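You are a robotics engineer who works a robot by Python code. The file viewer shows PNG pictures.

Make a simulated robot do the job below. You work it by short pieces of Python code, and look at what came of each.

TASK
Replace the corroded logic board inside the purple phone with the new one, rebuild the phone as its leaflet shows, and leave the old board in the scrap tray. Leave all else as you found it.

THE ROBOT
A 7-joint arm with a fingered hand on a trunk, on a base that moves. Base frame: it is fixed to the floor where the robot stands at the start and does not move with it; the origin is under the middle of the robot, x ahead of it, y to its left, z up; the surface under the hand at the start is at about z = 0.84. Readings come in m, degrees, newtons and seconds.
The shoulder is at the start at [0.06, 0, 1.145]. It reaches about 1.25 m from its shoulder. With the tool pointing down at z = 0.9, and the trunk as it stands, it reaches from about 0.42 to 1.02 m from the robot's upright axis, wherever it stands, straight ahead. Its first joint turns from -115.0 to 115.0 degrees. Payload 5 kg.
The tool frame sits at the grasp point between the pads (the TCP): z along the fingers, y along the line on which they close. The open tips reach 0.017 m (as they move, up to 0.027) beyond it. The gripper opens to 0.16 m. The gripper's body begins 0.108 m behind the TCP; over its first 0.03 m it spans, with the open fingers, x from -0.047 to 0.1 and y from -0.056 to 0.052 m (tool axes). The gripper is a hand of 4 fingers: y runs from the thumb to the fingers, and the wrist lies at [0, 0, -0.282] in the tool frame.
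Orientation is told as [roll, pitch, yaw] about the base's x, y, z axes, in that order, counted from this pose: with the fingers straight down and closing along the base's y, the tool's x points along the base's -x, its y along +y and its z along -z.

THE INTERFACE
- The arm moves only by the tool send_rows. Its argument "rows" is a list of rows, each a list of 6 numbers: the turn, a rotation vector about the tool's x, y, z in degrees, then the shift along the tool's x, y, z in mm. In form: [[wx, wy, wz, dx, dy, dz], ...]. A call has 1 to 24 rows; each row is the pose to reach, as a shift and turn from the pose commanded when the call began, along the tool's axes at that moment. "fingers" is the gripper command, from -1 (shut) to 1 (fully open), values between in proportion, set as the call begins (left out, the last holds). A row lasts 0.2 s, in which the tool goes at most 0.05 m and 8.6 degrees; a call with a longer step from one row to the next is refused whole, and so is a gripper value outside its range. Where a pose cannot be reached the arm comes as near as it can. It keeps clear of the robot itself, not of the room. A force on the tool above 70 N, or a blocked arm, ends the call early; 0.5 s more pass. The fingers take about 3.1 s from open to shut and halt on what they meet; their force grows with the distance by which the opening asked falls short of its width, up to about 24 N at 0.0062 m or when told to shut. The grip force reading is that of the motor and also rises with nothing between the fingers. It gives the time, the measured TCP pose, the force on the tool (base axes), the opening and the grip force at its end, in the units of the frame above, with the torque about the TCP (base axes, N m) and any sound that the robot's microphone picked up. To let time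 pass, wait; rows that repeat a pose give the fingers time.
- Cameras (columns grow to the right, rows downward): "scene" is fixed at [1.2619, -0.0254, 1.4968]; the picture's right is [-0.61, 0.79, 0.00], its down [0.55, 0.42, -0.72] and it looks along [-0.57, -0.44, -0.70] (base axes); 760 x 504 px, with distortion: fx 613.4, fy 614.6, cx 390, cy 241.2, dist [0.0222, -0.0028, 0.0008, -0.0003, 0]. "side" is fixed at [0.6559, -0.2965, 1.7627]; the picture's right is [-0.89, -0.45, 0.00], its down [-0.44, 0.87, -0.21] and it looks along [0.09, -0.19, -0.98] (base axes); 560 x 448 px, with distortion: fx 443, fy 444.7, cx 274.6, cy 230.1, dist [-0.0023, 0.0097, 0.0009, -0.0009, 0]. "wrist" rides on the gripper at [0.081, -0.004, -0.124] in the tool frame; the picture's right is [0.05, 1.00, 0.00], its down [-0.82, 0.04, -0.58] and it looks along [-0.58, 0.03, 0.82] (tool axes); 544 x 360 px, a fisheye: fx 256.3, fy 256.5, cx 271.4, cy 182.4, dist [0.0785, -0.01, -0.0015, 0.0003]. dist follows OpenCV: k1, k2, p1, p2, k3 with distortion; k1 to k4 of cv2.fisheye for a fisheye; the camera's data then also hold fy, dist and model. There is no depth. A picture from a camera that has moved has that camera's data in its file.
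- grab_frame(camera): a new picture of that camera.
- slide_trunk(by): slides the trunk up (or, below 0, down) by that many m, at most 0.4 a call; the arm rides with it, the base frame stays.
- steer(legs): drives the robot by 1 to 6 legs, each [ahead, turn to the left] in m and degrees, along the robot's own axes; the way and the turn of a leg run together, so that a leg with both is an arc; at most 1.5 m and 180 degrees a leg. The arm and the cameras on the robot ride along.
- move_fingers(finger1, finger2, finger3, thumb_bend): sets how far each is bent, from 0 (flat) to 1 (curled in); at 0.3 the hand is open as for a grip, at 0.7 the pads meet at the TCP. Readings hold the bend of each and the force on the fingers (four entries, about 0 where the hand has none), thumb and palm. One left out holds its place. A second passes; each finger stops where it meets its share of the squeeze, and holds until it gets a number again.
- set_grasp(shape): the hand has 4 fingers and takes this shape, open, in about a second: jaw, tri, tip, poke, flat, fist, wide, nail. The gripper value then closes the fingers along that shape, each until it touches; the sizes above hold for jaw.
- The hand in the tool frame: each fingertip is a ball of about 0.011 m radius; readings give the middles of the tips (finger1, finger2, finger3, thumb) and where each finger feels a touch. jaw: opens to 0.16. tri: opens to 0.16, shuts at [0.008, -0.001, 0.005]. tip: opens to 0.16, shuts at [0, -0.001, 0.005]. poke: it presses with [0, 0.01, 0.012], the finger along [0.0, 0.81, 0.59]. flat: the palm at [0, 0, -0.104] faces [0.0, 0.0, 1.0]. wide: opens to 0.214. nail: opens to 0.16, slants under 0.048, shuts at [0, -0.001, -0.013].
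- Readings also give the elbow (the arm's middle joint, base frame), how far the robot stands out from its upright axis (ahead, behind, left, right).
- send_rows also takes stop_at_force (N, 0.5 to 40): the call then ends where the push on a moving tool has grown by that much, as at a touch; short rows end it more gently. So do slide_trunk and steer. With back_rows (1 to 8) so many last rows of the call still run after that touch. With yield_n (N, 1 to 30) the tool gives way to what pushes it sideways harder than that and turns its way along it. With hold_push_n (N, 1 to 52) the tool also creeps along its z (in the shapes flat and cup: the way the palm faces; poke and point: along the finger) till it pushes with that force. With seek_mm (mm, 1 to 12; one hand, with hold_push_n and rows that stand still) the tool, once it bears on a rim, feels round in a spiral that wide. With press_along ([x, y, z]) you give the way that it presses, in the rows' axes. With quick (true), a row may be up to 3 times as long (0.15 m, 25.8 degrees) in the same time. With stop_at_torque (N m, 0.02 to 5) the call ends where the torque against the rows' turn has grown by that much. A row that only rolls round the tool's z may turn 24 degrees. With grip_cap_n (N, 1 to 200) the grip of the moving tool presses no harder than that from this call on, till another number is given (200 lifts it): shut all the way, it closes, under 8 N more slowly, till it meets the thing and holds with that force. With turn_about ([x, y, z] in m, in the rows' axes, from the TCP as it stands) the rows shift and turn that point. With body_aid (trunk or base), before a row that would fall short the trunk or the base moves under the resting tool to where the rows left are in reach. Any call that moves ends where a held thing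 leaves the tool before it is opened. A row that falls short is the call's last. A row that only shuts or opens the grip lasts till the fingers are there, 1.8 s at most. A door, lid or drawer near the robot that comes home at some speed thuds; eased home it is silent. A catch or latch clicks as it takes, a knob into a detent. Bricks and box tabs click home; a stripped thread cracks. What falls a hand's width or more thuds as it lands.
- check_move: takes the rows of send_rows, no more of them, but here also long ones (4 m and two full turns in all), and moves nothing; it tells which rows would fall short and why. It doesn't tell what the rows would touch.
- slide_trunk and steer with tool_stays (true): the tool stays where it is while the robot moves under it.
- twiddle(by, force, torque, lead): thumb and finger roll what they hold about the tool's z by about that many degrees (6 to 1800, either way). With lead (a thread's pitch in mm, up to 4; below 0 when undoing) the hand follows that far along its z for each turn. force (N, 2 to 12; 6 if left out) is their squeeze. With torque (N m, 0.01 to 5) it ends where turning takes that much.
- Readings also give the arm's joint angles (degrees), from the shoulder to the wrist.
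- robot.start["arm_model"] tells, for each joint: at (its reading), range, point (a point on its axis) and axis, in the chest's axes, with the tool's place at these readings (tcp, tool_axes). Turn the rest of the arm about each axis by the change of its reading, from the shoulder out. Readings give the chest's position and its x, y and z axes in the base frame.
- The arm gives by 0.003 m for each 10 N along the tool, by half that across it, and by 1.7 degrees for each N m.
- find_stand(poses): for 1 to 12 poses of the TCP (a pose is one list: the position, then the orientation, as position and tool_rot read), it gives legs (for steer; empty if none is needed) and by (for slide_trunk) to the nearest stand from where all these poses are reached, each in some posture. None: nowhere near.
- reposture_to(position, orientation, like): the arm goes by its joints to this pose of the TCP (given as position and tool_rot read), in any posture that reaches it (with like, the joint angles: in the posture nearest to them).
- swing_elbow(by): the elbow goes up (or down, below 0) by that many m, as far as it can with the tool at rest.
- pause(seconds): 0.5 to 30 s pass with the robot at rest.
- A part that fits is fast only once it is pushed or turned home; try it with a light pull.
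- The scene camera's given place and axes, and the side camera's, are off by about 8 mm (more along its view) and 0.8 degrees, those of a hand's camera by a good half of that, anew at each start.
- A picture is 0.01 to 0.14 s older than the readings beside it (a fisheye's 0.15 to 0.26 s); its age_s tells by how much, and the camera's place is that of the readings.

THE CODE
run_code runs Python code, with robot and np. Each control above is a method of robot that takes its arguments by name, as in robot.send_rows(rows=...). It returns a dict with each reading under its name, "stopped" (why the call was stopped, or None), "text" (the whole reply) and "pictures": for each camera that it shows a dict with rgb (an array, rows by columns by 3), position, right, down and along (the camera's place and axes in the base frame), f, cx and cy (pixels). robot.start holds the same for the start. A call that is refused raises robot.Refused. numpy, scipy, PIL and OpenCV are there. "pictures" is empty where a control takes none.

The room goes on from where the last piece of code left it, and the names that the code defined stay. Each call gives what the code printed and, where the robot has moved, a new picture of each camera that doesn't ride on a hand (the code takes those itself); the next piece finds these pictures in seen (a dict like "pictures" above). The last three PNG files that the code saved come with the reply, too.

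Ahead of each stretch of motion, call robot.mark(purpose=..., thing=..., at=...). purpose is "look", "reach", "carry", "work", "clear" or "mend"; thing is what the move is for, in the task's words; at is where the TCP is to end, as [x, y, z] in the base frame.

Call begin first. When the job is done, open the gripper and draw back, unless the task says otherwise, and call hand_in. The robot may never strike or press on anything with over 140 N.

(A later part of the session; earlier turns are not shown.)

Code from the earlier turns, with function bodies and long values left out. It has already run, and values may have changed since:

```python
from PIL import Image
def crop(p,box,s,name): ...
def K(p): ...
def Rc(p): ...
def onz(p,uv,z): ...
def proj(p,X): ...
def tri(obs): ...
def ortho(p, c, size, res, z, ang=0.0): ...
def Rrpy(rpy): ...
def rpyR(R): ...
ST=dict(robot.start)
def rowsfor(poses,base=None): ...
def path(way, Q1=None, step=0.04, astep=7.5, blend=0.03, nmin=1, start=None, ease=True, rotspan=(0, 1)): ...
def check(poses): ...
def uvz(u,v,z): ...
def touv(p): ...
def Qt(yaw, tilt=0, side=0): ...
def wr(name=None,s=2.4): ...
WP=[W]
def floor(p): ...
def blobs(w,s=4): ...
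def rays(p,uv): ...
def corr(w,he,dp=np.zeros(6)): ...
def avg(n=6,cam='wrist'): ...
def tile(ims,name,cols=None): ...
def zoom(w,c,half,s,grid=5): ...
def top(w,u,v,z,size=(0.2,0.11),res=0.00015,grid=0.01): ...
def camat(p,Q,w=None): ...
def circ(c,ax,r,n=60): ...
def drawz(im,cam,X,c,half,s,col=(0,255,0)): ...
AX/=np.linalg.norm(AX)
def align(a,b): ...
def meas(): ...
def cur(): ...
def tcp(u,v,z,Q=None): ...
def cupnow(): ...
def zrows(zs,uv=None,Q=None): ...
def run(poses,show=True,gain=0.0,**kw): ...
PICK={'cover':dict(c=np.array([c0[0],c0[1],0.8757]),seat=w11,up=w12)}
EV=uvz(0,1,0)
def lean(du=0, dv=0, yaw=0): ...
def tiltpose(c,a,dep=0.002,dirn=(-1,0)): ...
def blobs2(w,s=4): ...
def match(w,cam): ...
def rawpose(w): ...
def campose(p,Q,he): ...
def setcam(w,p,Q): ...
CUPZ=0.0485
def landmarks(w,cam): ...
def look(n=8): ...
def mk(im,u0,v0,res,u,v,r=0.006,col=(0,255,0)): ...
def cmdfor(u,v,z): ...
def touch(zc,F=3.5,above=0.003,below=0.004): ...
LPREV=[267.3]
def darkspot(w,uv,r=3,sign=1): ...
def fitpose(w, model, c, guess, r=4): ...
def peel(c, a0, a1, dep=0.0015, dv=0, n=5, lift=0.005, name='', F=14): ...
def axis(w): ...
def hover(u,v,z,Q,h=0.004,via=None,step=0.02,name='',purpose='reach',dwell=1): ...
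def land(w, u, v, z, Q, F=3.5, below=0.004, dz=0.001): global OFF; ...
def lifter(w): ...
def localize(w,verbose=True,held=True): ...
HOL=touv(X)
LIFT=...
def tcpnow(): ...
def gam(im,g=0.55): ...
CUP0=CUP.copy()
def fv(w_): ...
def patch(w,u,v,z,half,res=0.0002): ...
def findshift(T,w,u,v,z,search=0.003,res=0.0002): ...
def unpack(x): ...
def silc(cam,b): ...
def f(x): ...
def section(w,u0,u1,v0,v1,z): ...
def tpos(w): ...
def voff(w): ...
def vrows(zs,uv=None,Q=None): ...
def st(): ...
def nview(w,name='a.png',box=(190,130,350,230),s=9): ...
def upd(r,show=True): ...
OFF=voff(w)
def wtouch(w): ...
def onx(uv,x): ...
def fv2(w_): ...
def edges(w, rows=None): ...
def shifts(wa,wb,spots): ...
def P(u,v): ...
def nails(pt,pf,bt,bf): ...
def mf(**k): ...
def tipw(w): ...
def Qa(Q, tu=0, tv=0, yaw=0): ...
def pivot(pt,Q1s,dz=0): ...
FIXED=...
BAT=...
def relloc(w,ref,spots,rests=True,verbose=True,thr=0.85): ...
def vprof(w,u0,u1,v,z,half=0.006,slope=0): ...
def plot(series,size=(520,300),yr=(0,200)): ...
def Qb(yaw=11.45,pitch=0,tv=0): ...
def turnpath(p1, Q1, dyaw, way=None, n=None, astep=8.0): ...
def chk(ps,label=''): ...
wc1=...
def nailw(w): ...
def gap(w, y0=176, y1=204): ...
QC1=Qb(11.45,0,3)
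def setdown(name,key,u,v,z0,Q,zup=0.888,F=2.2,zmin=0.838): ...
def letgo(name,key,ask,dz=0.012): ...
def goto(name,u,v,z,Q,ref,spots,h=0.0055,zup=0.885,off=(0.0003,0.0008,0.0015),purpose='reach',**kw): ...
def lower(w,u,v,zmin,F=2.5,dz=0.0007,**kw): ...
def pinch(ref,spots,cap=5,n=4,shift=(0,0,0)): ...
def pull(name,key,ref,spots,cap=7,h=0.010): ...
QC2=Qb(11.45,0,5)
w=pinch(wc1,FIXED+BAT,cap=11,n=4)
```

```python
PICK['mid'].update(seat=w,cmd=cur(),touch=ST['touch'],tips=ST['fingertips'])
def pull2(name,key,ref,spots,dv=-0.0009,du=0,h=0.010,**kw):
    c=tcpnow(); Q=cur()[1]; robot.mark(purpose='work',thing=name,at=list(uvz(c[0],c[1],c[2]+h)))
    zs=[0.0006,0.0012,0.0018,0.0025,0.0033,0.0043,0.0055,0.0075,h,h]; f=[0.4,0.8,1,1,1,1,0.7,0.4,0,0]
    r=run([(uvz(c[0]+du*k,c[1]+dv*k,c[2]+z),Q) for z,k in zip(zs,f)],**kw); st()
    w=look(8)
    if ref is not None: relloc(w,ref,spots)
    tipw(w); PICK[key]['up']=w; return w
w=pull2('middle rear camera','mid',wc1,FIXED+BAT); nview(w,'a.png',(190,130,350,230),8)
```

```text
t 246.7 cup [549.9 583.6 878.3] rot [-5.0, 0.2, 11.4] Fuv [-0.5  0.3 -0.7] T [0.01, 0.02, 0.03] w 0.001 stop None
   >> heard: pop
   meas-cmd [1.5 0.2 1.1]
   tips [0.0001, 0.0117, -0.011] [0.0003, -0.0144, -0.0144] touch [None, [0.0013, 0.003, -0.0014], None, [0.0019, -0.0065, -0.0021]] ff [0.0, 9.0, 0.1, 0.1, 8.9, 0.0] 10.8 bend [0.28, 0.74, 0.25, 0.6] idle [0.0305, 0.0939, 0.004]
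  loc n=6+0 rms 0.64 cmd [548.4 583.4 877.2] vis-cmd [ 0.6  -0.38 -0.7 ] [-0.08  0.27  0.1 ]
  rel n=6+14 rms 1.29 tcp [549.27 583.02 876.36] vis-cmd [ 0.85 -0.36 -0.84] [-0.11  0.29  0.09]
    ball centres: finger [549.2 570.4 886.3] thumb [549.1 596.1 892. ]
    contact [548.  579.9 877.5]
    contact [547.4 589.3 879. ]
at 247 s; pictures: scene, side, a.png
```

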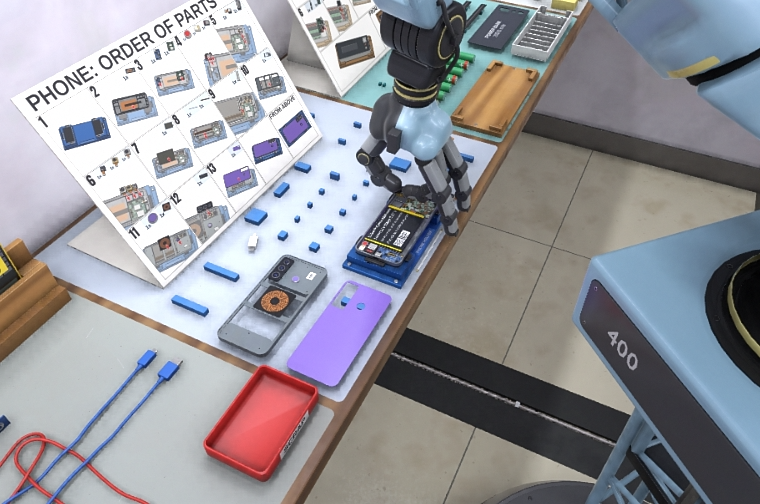

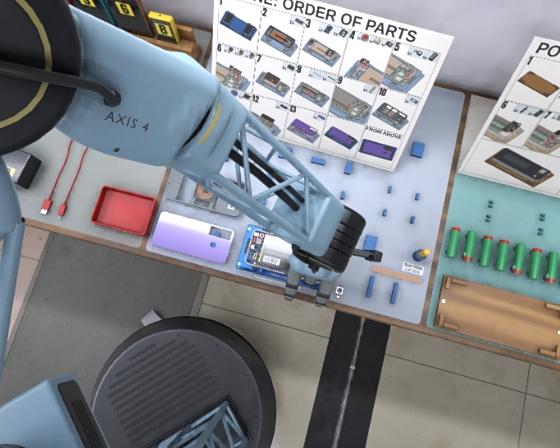

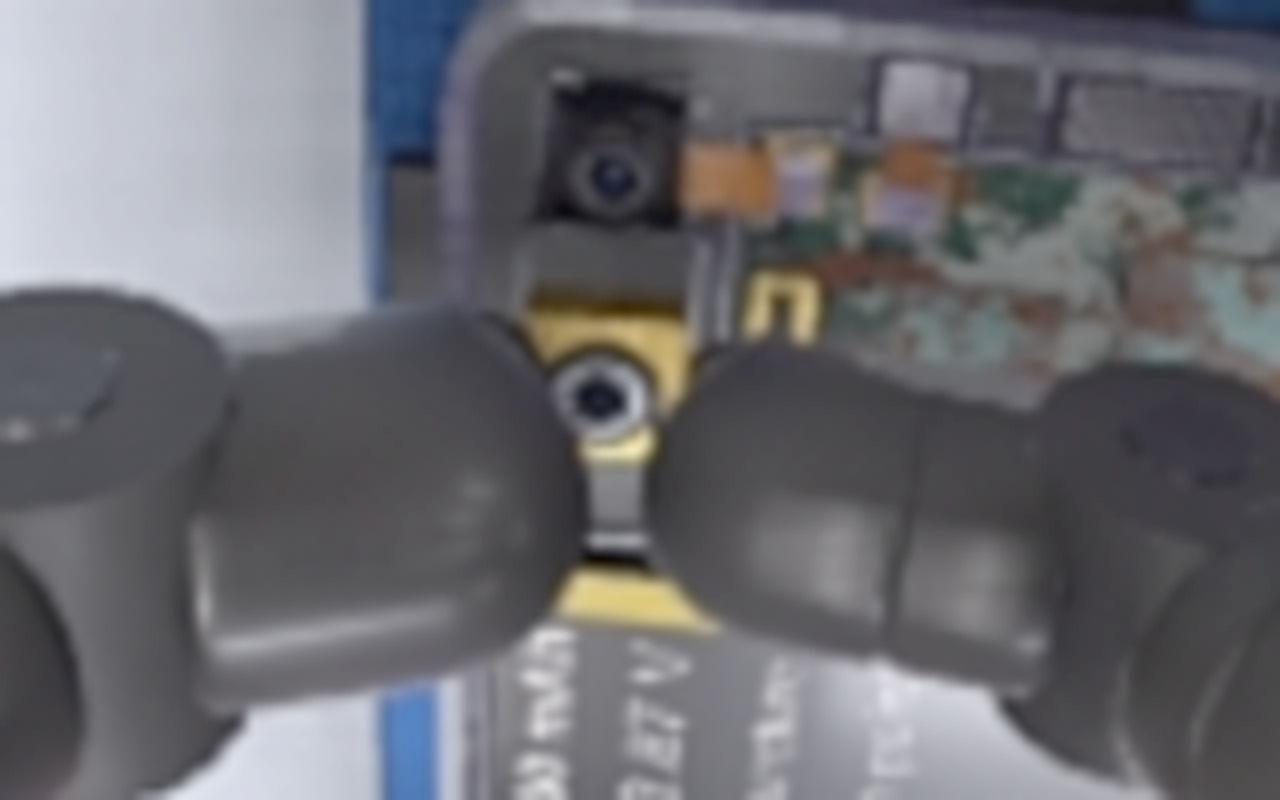

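```python
w=setdown('middle rear camera','mid',0.4595,0.521,0.849,QC2)
w=letgo('middle rear camera','mid',0.0062); nview(w,'b.png',(190,110,350,230),5)
w=goto('small rear camera',0.5355,0.5834,0.868,QC2,wc1,FIXED+BAT,off=(0.0002,0.0003,-0.0003)); st(); nailw(w); PICK['small']={'hover':w}
nview(w,'c.png',(190,110,350,230),5)
lower(w,0.5352,0.5832,0.862)
w=look(8); relloc(w,wc1,FIXED+BAT); tipw(w); nailw(w)
nview(w,'a.png',(190,130,350,230),8)
```

```text
t 249.1 cup [460.1 519.3 848.3] rot [-5.0, 0.1, 11.5] Fuv [-0.5  0.2  0. ] T [-0.04, -0.01, -0.04] w 0.001 stop None
   meas-cmd [ 0.6 -1.7 -0.7]
t 251.5 cup [460.3 520.1 842.7] rot [-5.0, 0.2, 11.5] Fuv [ 0.4 -0.   0.2] T [-0.02, -0.01, 0.01] w 0.0001 stop stopped in row 10: the held thing left the tool; the commanded pose is now the measured one
   >> stopped in row 10: the held thing left the tool; the commanded pose is now the measured one
   tips [0.0, 0.0058, -0.014] [0.0004, -0.0115, -0.015] touch None ff [0.0, 0.0, 0.0, 0.0, 0.0, 0.1] 10.6 bend [0.28, 0.76, 0.28, 0.86] idle [0.0305, 0.0939, 0.004]
  loc n=4+0 rms 0.31 cmd [460.3 520.1 842.7] vis-cmd [-0.78  1.3  -0.39] [0.03 0.08 0.06]
    ball centres: finger [459.6 514.4 855.8] thumb [459.2 531.6 858.2]
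t 253.4 cup [460.6 520.5 854.9] rot [-5.0, 0.2, 11.4] Fuv [-1.   0.2  0.2] T [-0.04, 0.01, -0.01] w 0.0069 stop None
   meas-cmd [0.3 0.4 0.2]
  loc n=6+0 rms 2.21 cmd [460.3 520.1 854.7] vis-cmd [-0.96  1.94 -1.21] [-0.08  0.09  0.13]
t 255.4 cup [533.5 582.3 874.2] rot [-5.0, 0.2, 11.5] Fuv [-0.9  0.2 -0.1] T [-0.01, -0.01, 0.03] w 0.0069 stop None
   meas-cmd [-1.8 -0.8  0.4]
  loc n=5+0 rms 0.75 cmd [535.3 583.1 873.8] vis-cmd [-1.54  1.84  0.43] [0.03 0.36 0.08]
  rel n=4+10 rms 1.96 tcp [533.94 585.05 874.04] vis-cmd [-1.36  1.95  0.24] [0.05 0.33 0.09]
   tips [0.0, 0.0147, -0.012] [0.0001, -0.0162, -0.0144] touch None ff [0.0, 0.0, 0.1, 0.1, 0.0, 0.1] 0.1 bend [0.01, 0.73, 0.01, 0.6] idle [0.0297, 0.1252, -0.0154]
    nails: thumb [534.  591.9 875.9] finger [533.9 578.6 875.9]
t 258.0 cup [537.4 582.5 867.8] rot [-5.0, 0.2, 11.5] Fuv [ 0.3 -0.8  1.5] T [-0.02, 0.01, 0.0] w 0.0068 stop stopped in row 10: the force on the tool changed by as much as was asked; the commanded pose now lies on the row's line, as far along as the tool got
   >> stopped in row 10: the force on the tool changed by as much as was asked; the commanded pose now lies on the row's line, as far along as the tool got
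   tips [0.0, 0.0147, -0.012] [0.0001, -0.0162, -0.0144] touch [None, None, None, [0.0003, -0.0156, -0.0006]] ff [0.1, 0.0, 0.0, 0.1, 0.9, 0.1] 0.0 bend [0.01, 0.73, 0.01, 0.6] idle [0.0297, 0.1252, -0.0154]
  loc n=5+0 rms 0.58 cmd [536.6 581.2 867.8] vis-cmd [0.1  2.01 0.08] [-0.1   0.28  0.11]
  rel n=5+10 rms 1.61 tcp [536.76 583.2  867.94] vis-cmd [0.2  1.95 0.14] [-0.09  0.3   0.06]
    ball centres: finger [536.8 567.5 878.6] thumb [536.8 598.1 883.7]
    contact [536.5 598.7 869.9]
    nails: thumb [536.8 590.1 869.8] finger [536.8 576.7 869.8]
at 258 s; pictures: scene, side, b.png, c.png, a.png
```

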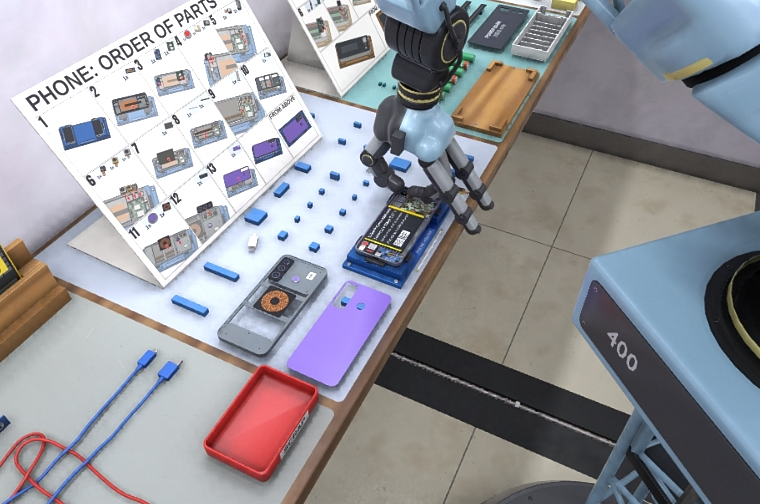

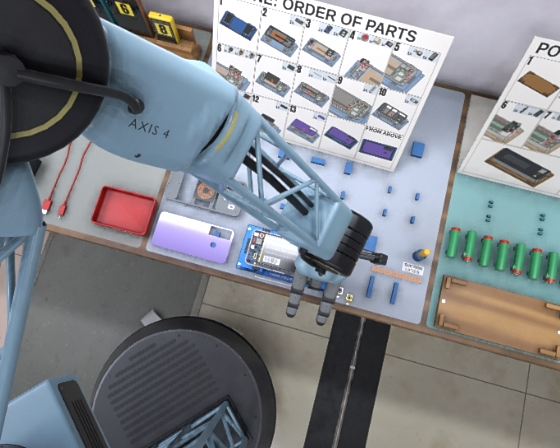

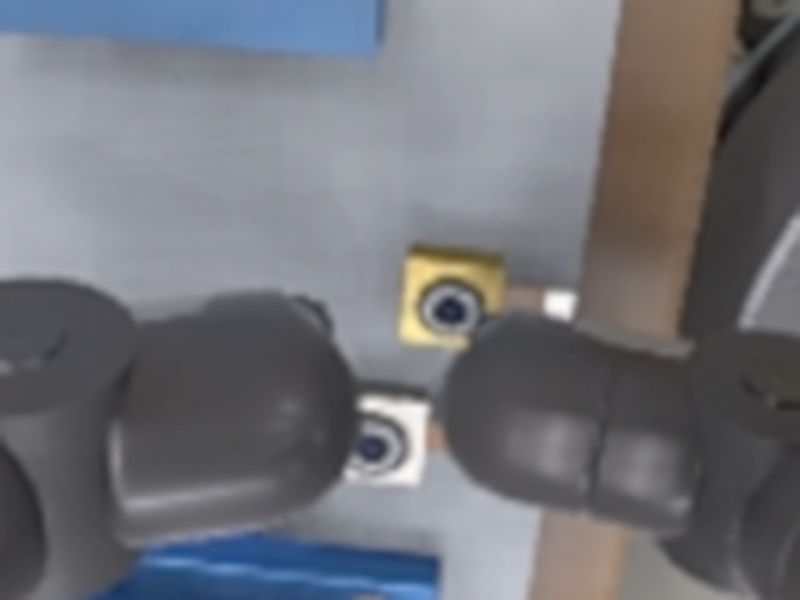

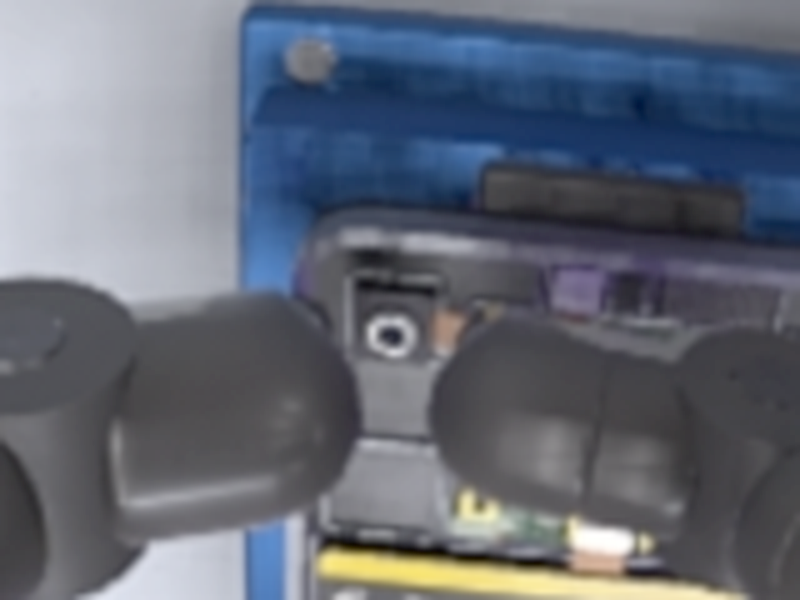

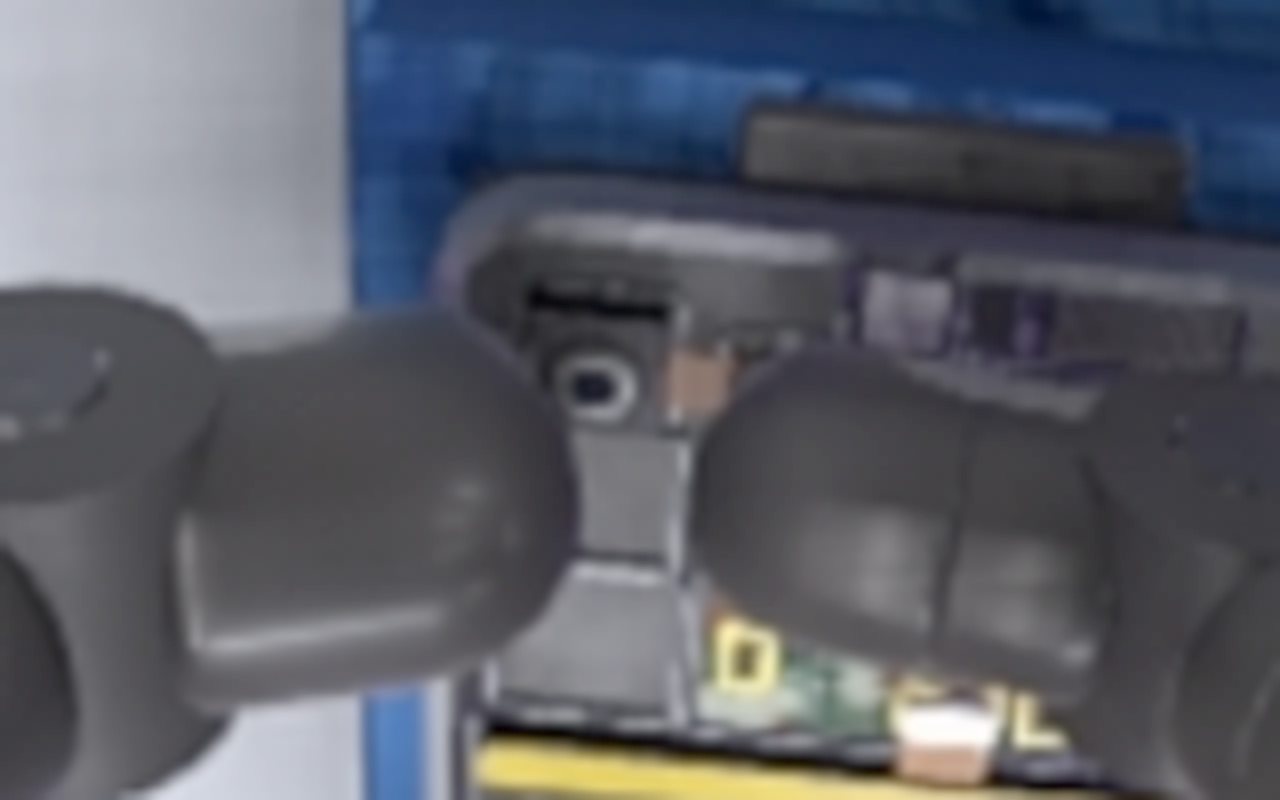

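```python
p,Q=cur(); run([(p+EV*0.0012,Q)]*2); 
w=pinch(wc1,FIXED+BAT,cap=11,n=4); nview(w,'b.png',(190,130,350,230),6)
if min(ST['finger forces'][1],ST['finger forces'][4])>5 and not ST['stopped']:
    PICK['small'].update(seat=w,cmd=cur(),touch=ST['touch'],tips=ST['fingertips'])
    w=pull2('small rear camera','small',wc1,FIXED+BAT); nview(w,'a.png',(190,130,350,230),6)
```

```text
t 258.7 cup [537.1 583.3 868. ] rot [-5.0, 0.2, 11.4] Fuv [-0.3 -1.   0. ] T [-0.01, -0.02, 0.01] w 0.0068 stop None
   meas-cmd [0.5 0.9 0.2]
t 260.2 cup [536.1 583.1 868.9] rot [-5.0, 0.2, 11.5] Fuv [-0.5  2.   1.1] T [-0.01, 0.03, 0.03] w 0.0001 stop None
   >> mean force: [0.07, -1.53, 1.29]
   meas-cmd [-0.4  0.4  0.8]
   tips [0.0001, 0.0089, -0.0121] [0.0003, -0.0135, -0.0142] touch [None, [0.0021, 0.0019, -0.0024], None, [0.0018, -0.0063, -0.0015]] ff [0.1, 7.6, 0.0, 0.0, 10.9, 0.0] 11.0 bend [0.17, 0.75, 0.16, 0.85] idle [0.0303, 0.1071, -0.002]
  loc n=5+0 rms 0.87 cmd [536.6 582.4 867.8] vis-cmd [-0.37  2.05  0.39] [-0.08  0.29  0.14]
  rel n=5+10 rms 2.87 tcp [536.54 584.4  868.17] vis-cmd [-0.02  1.95  0.37] [-0.11  0.39  0.06]
    ball centres: finger [536.5 574.5 879.4] thumb [536.4 596.6 883.5]
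    contact [534.5 582.3 870.4]
    contact [534.8 590.5 870.2]
t 262.4 cup [536.6 583.3 878.1] rot [-5.0, 0.2, 11.5] Fuv [-0.3  0.4  0.5] T [0.01, 0.01, 0.0] w 0.0 stop None
   >> heard: pop
   meas-cmd [0.  0.9 0.3]
   tips [0.0001, 0.0089, -0.0121] [0.0003, -0.0135, -0.0142] touch [None, [0.0016, 0.0014, -0.002], None, [0.0022, -0.0047, -0.0024]] ff [0.0, 8.6, 0.0, 0.0, 8.6, 0.0] 11.2 bend [0.25, 0.75, 0.18, 0.85] idle [0.0292, 0.0975, 0.0038]
  loc n=6+0 rms 0.44 cmd [536.6 582.4 877.8] vis-cmd [-1.27  0.29 -0.58] [0.04 0.34 0.09]
  rel n=5+11 rms 1.16 tcp [535.2  583.   876.79] vis-cmd [-1.36  0.55 -1.01] [0.05 0.22 0.15]
    ball centres: finger [535.1 573.1 888.1] thumb [535.  595.2 892.1]
    contact [533.6 581.4 878.7]
    contact [533.  587.5 879.6]
at 262 s; pictures: scene, side, b.png, a.png
```

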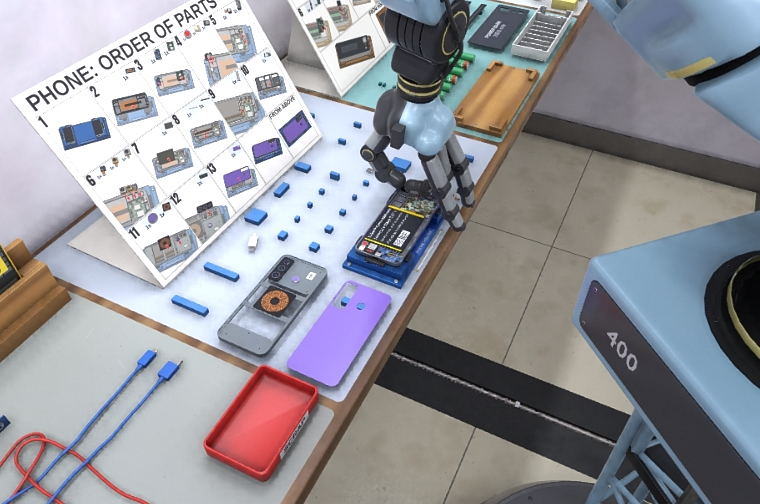

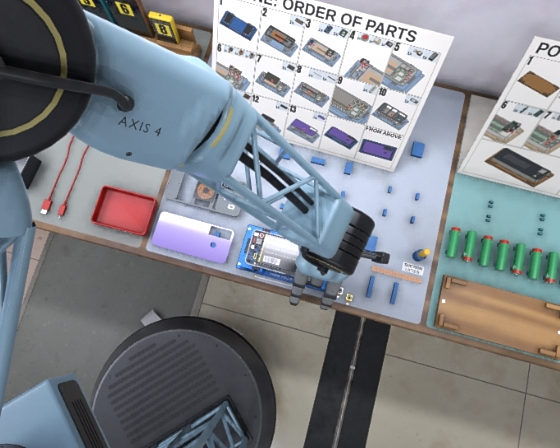

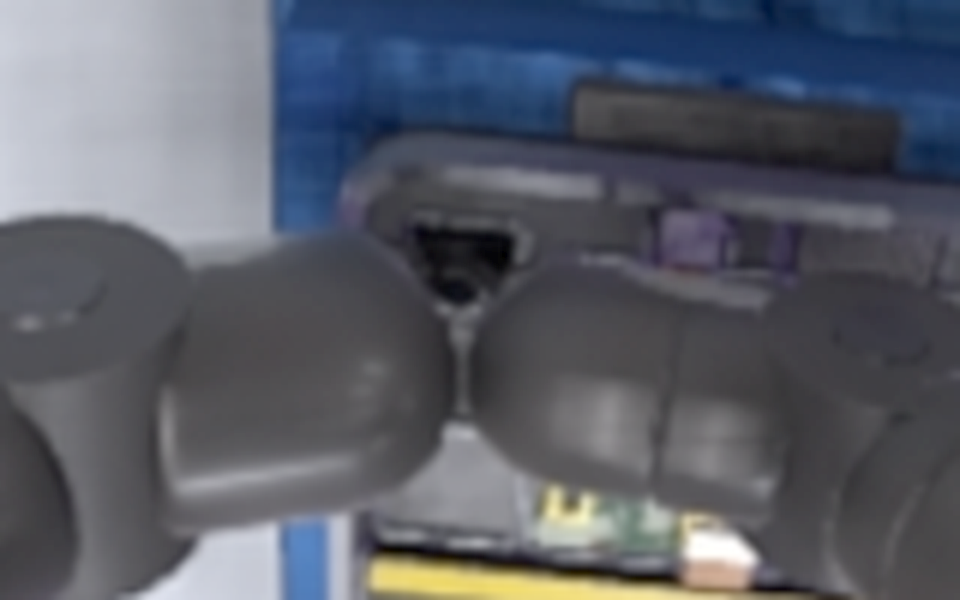

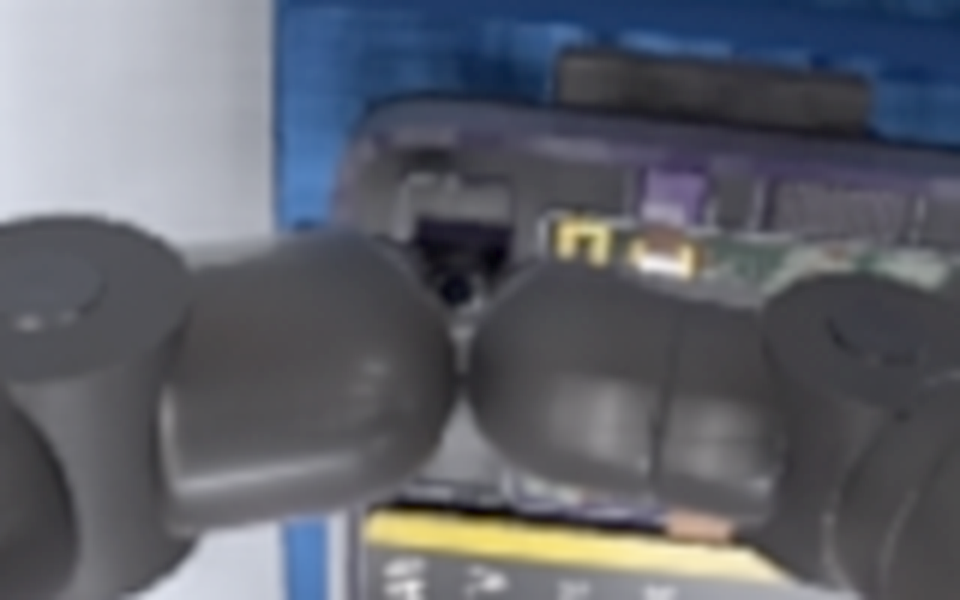

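```python
def setdown(name,key,u,v,z0,Q,zup=0.888,F=2.0,zmin=0.838,cap=5):
    c=tcpnow(); robot.mark(purpose='carry',thing=name,at=list(uvz(u,v,z0-0.005)))
    run(path([uvz(c[0],c[1],zup),uvz(u,v,zup-0.004),uvz(u,v,z0)],Q,step=0.025,blend=0.018),grip_cap_n=cap); st()
    if ST['stopped']: return look(8)
    r=run(vrows(np.arange(z0-0.0008,zmin,-0.0007),(u,v),Q),stop_at_force=F); st()
    w=look(8); tipw(w); PICK[key].update(rest=w,restcmd=cur(),resttips=ST['fingertips']); return w
w=setdown('small rear camera','small',0.4412,0.523,0.848,QC2,zmin=0.8415)
nview(w,'a.png',(190,110,350,230),6)
Image.fromarray(gam(top(PICK['mid']['hover'],0.532,0.562,0.870,(0.03,0.035),0.00005,0.005),0.7)).save('b.png')
Image.fromarray(gam(top(PICK['small']['up'],0.532,0.562,0.870,(0.03,0.035),0.00005,0.005),0.7)).save('c.png')
```

```text
t 264.8 cup [441.1 521.9 847.8] rot [-5.0, -0.1, 11.7] Fuv [-0.2  0.3 -0.1] T [0.03, -0.01, 0.01] w 0.0 stop None
   meas-cmd [-0.1 -1.1 -0.2]
   tips [-0.0003, 0.01, -0.0116] [-0.0001, -0.0131, -0.0136] touch [None, [0.0019, 0.003, -0.0023], None, [0.0016, -0.0054, -0.0018]] ff [0.0, 4.0, 0.0, 0.0, 4.0, 0.0] 4.9 bend [0.24, 0.74, 0.15, 0.85] idle [0.0299, 0.0989, 0.0022]
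t 267.3 cup [440.5 523.1 844.1] rot [-5.0, -0.1, 11.7] Fuv [ 0.9 -0.   0.7] T [0.01, 0.0, -0.02] w 0.0 stop stopped in row 9: the force on the tool changed by as much as was asked; the commanded pose now lies on the row's line, as far along as the tool got
   >> stopped in row 9: the force on the tool changed by as much as was asked; the commanded pose now lies on the row's line, as far along as the tool got
   tips [-0.0003, 0.01, -0.0116] [-0.0001, -0.0131, -0.0136] touch [None, [0.0019, 0.0031, -0.0016], None, [0.0016, -0.0051, -0.0009]] ff [0.1, 4.4, 0.0, 0.0, 4.3, 0.1] 5.1 bend [0.24, 0.74, 0.15, 0.85] idle [0.0299, 0.0989, 0.0022]
  loc n=3+0 rms 0.35 cmd [441.2 523.  844.1] vis-cmd [-1.04  1.48 -0.48] [0.07 0.15 0.13]
    ball centres: finger [440.5 513.5 854.3] thumb [440.3 536.4 858.3]
    contact [438.3 521.3 845. ]
    contact [438.6 529.5 845. ]
at 267 s; pictures: scene, side, a.png, b.png, c.png
```

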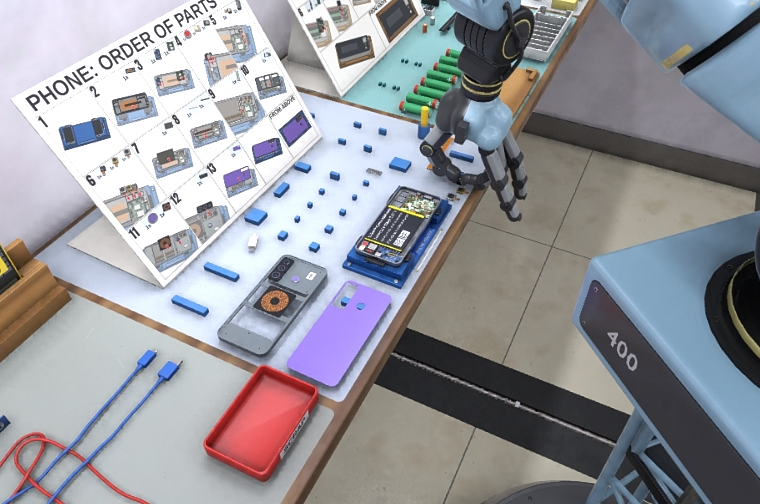

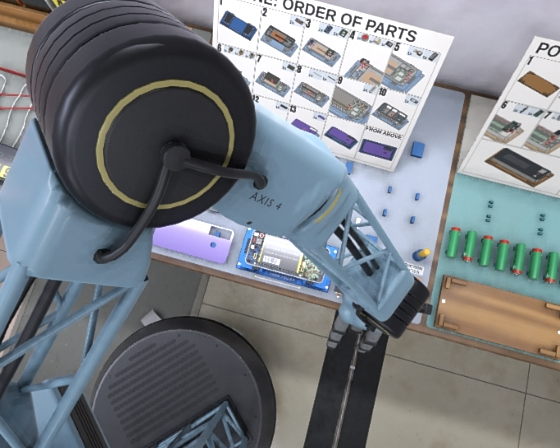

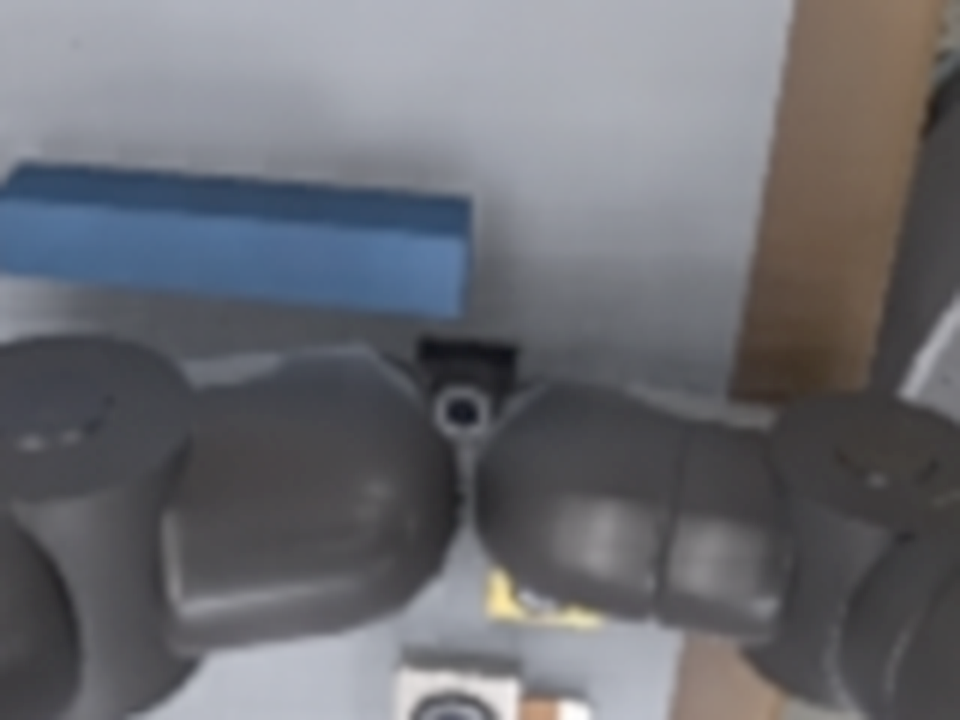

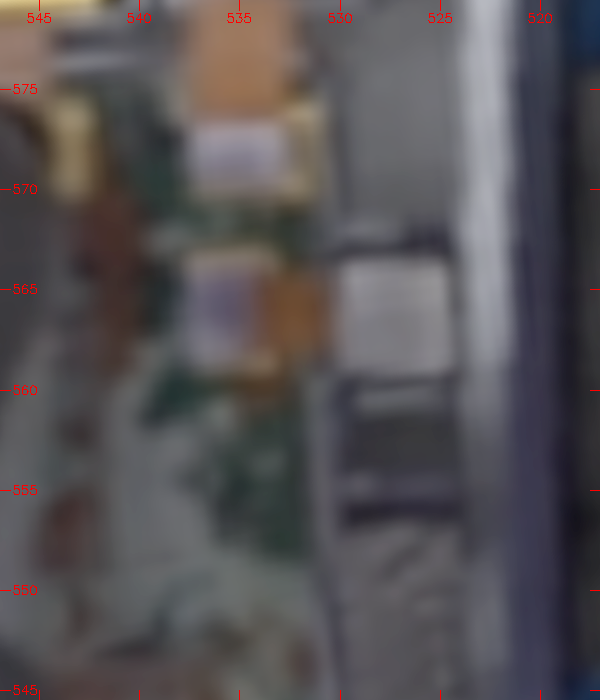

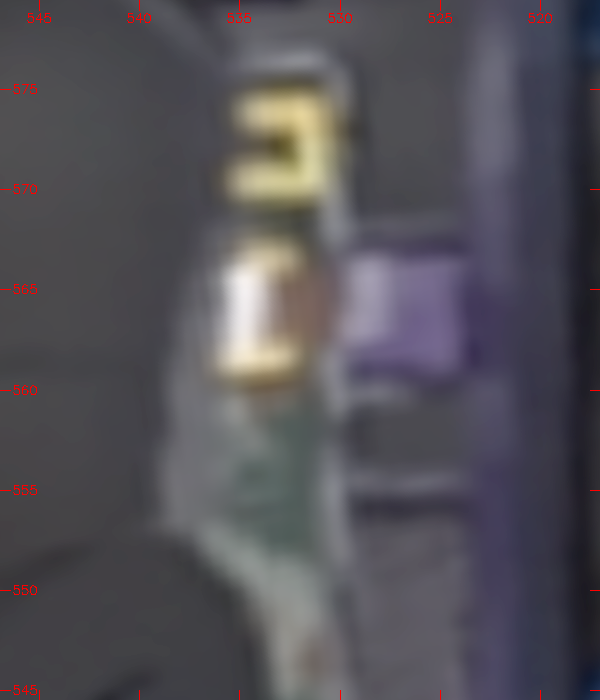

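```python
w=letgo('small rear camera','small',0.006,dz=0.016); w=look(30)
a=np.array(crop(w,(228,158,308,198),18,'x.png')).astype(float); b=np.array(crop(PICK['mid']['left'],(228,158,308,198),18,'x.png')).astype(float)
f=lambda a:(np.clip((a-10)/130,0,1)**0.7*255).astype(np.uint8)
Image.fromarray(np.vstack([f(a),f(b)])).save('a.png'); st()
nview(w,'b.png',(190,90,350,230),5)
```

```text
t 269.3 cup [441.8 521.2 859.1] rot [-5.0, -0.1, 11.7] Fuv [ 0.3 -0.5  0.6] T [-0.02, 0.04, -0.03] w 0.0056 stop None
   meas-cmd [ 0.6 -1.8 -1. ]
  loc n=6+0 rms 0.74 cmd [441.2 523.  860.1] vis-cmd [-0.89  1.1  -3.23] [0.   0.13 0.1 ]
  loc n=6+0 rms 0.75 cmd [441.2 523.  860.1] vis-cmd [-0.88  1.11 -3.25] [0.   0.13 0.1 ]
   tips [0.0003, 0.0125, -0.0115] [-0.0005, -0.0161, -0.0146] touch None ff [0.0, 0.0, 0.0, 0.0, 0.1, 0.1] 0.1 bend [0.01, 0.73, 0.01, 0.6] idle [0.0297, 0.1251, -0.015]
at 269 s; pictures: scene, side, x.png, a.png, b.png
```

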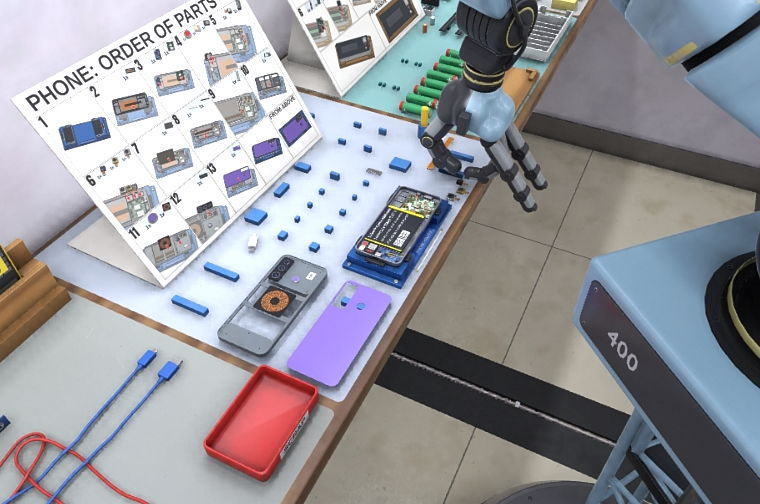

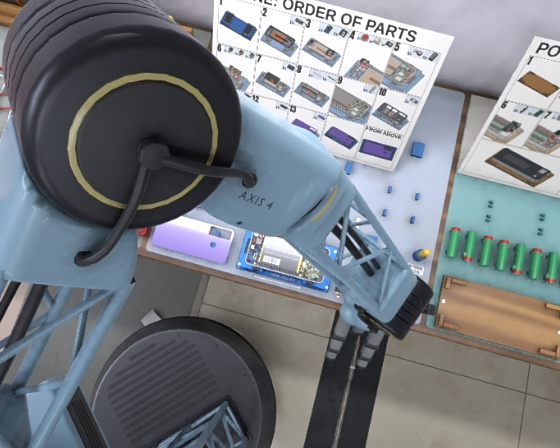

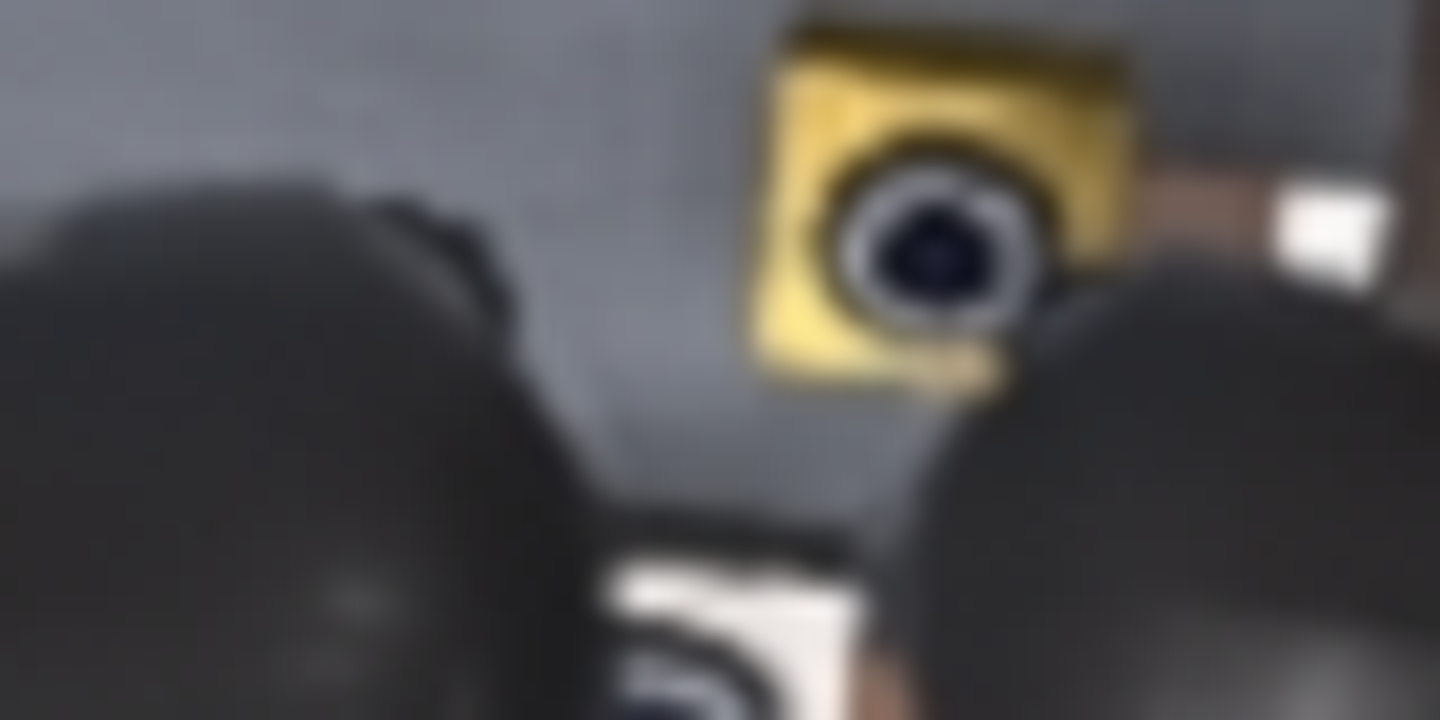

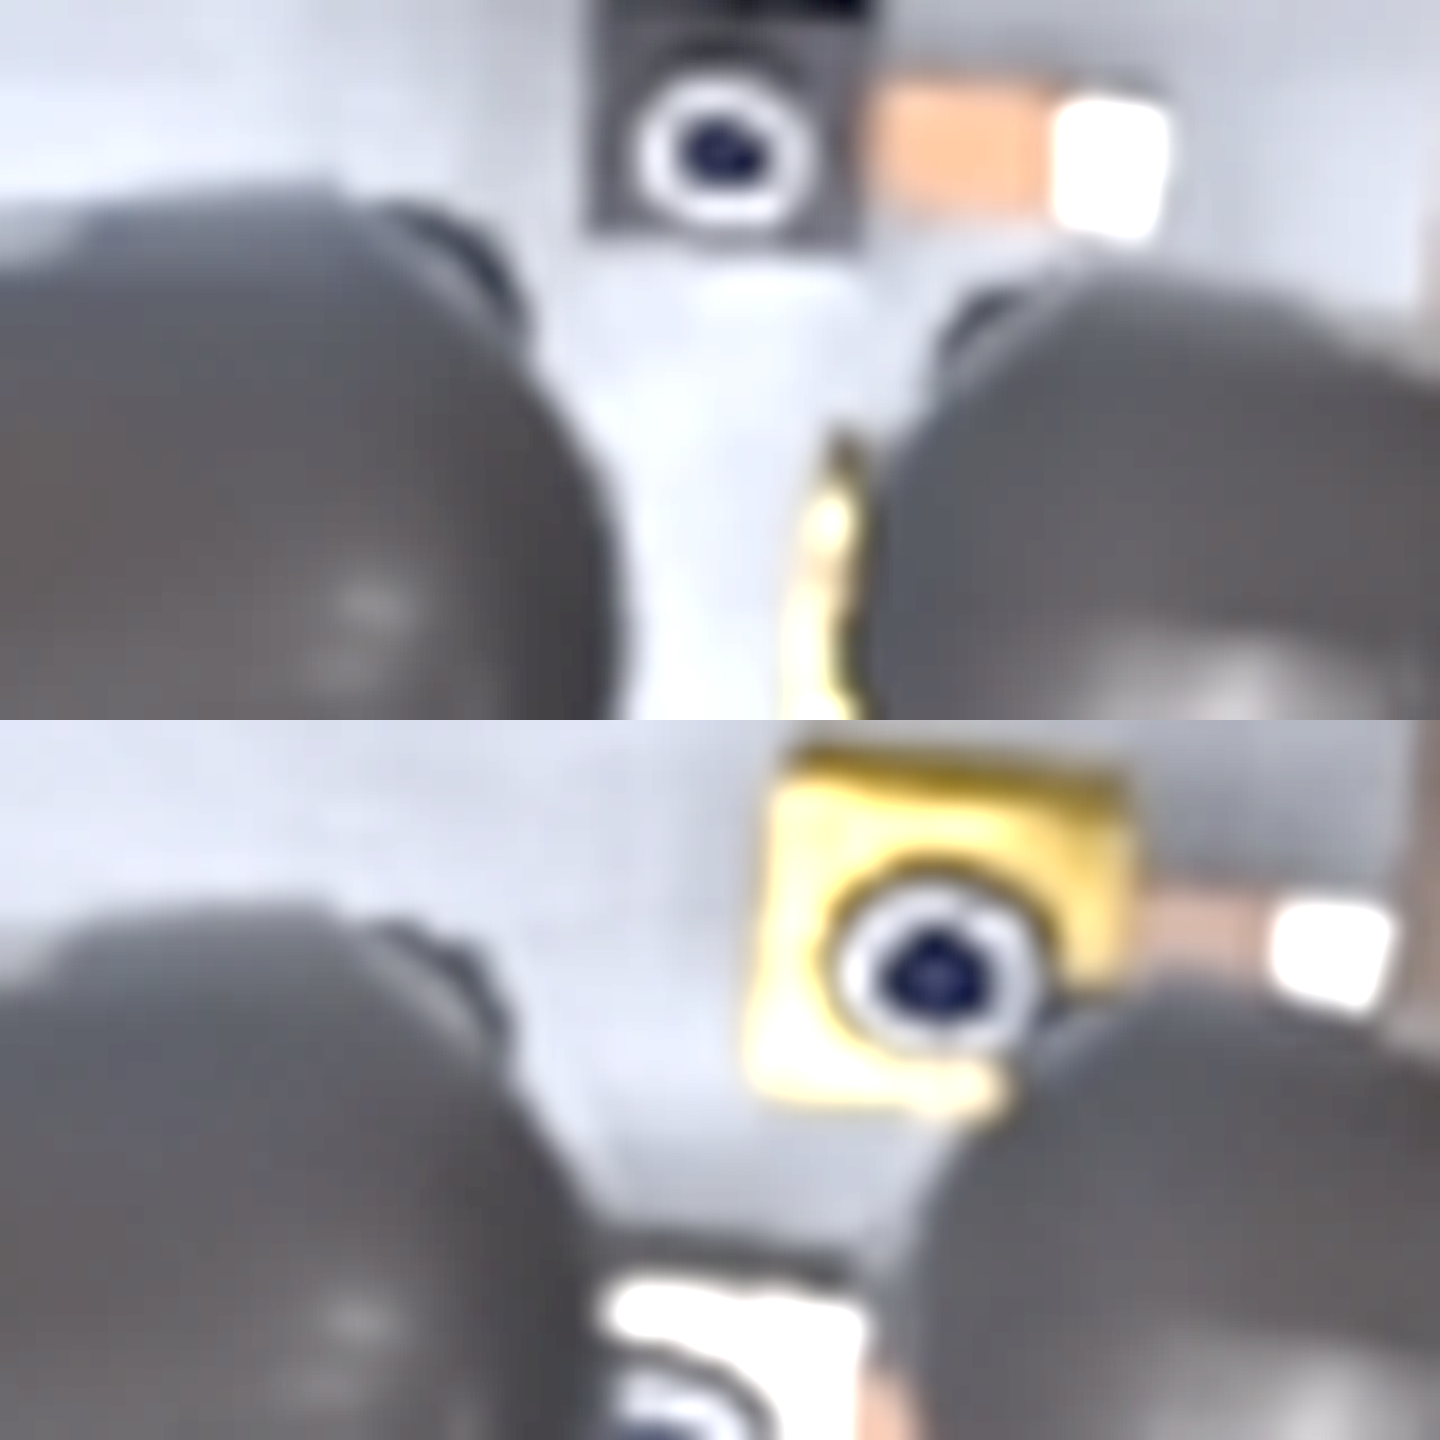

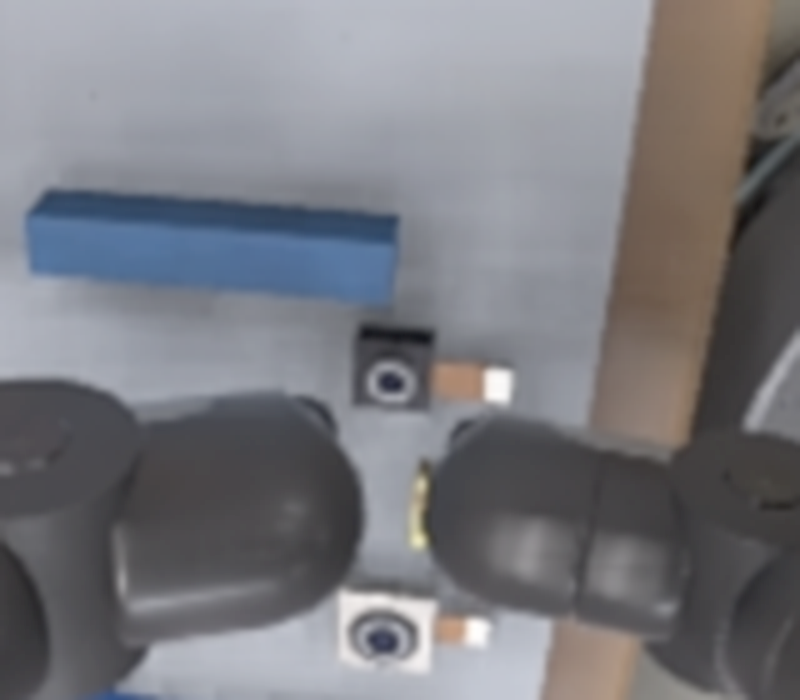

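```python
print('CUP0',CUP0,'CUPZ',CUPZ,'AX',AX,'LPREV',LPREV,'OFF',OFF,'HOL',HOL); print({k:(v_ if not isinstance(v_,dict) else (touv(v_['vis'][0])*1000).round(1)) for k,v_ in LIFT.items()} if isinstance(LIFT,dict) else LIFT)
sd=avg(12,'side'); sc=avg(12,'scene')
crop(sd,(20,45,130,105),12,'a.png')
Image.fromarray(gam(top(WP[2],1.465,0.79,0.844,(0.2,0.2),0.0003,0.02),0.7)).save('b.png')
```

```text
CUP0 [ 0.     -0.0009  0.048 ] CUPZ 0.0485 AX [ 0.028  -0.0419  0.9987] LPREV [267.3] OFF [ 0.0019  0.0009 -0.    ] HOL [0.3402 0.6347 0.8687]
{'c': array([0.3439, 0.6386, 0.8448]), 'Q': array([[-0.1969,  0.9776,  0.0747],
       [ 0.9796,  0.1993, -0.0258],
       [-0.0401,  0.0681, -0.9969]]), 'pic': array([339.2, 636.3, 892.8])}
at 269 s; pictures: a.png, b.png
```

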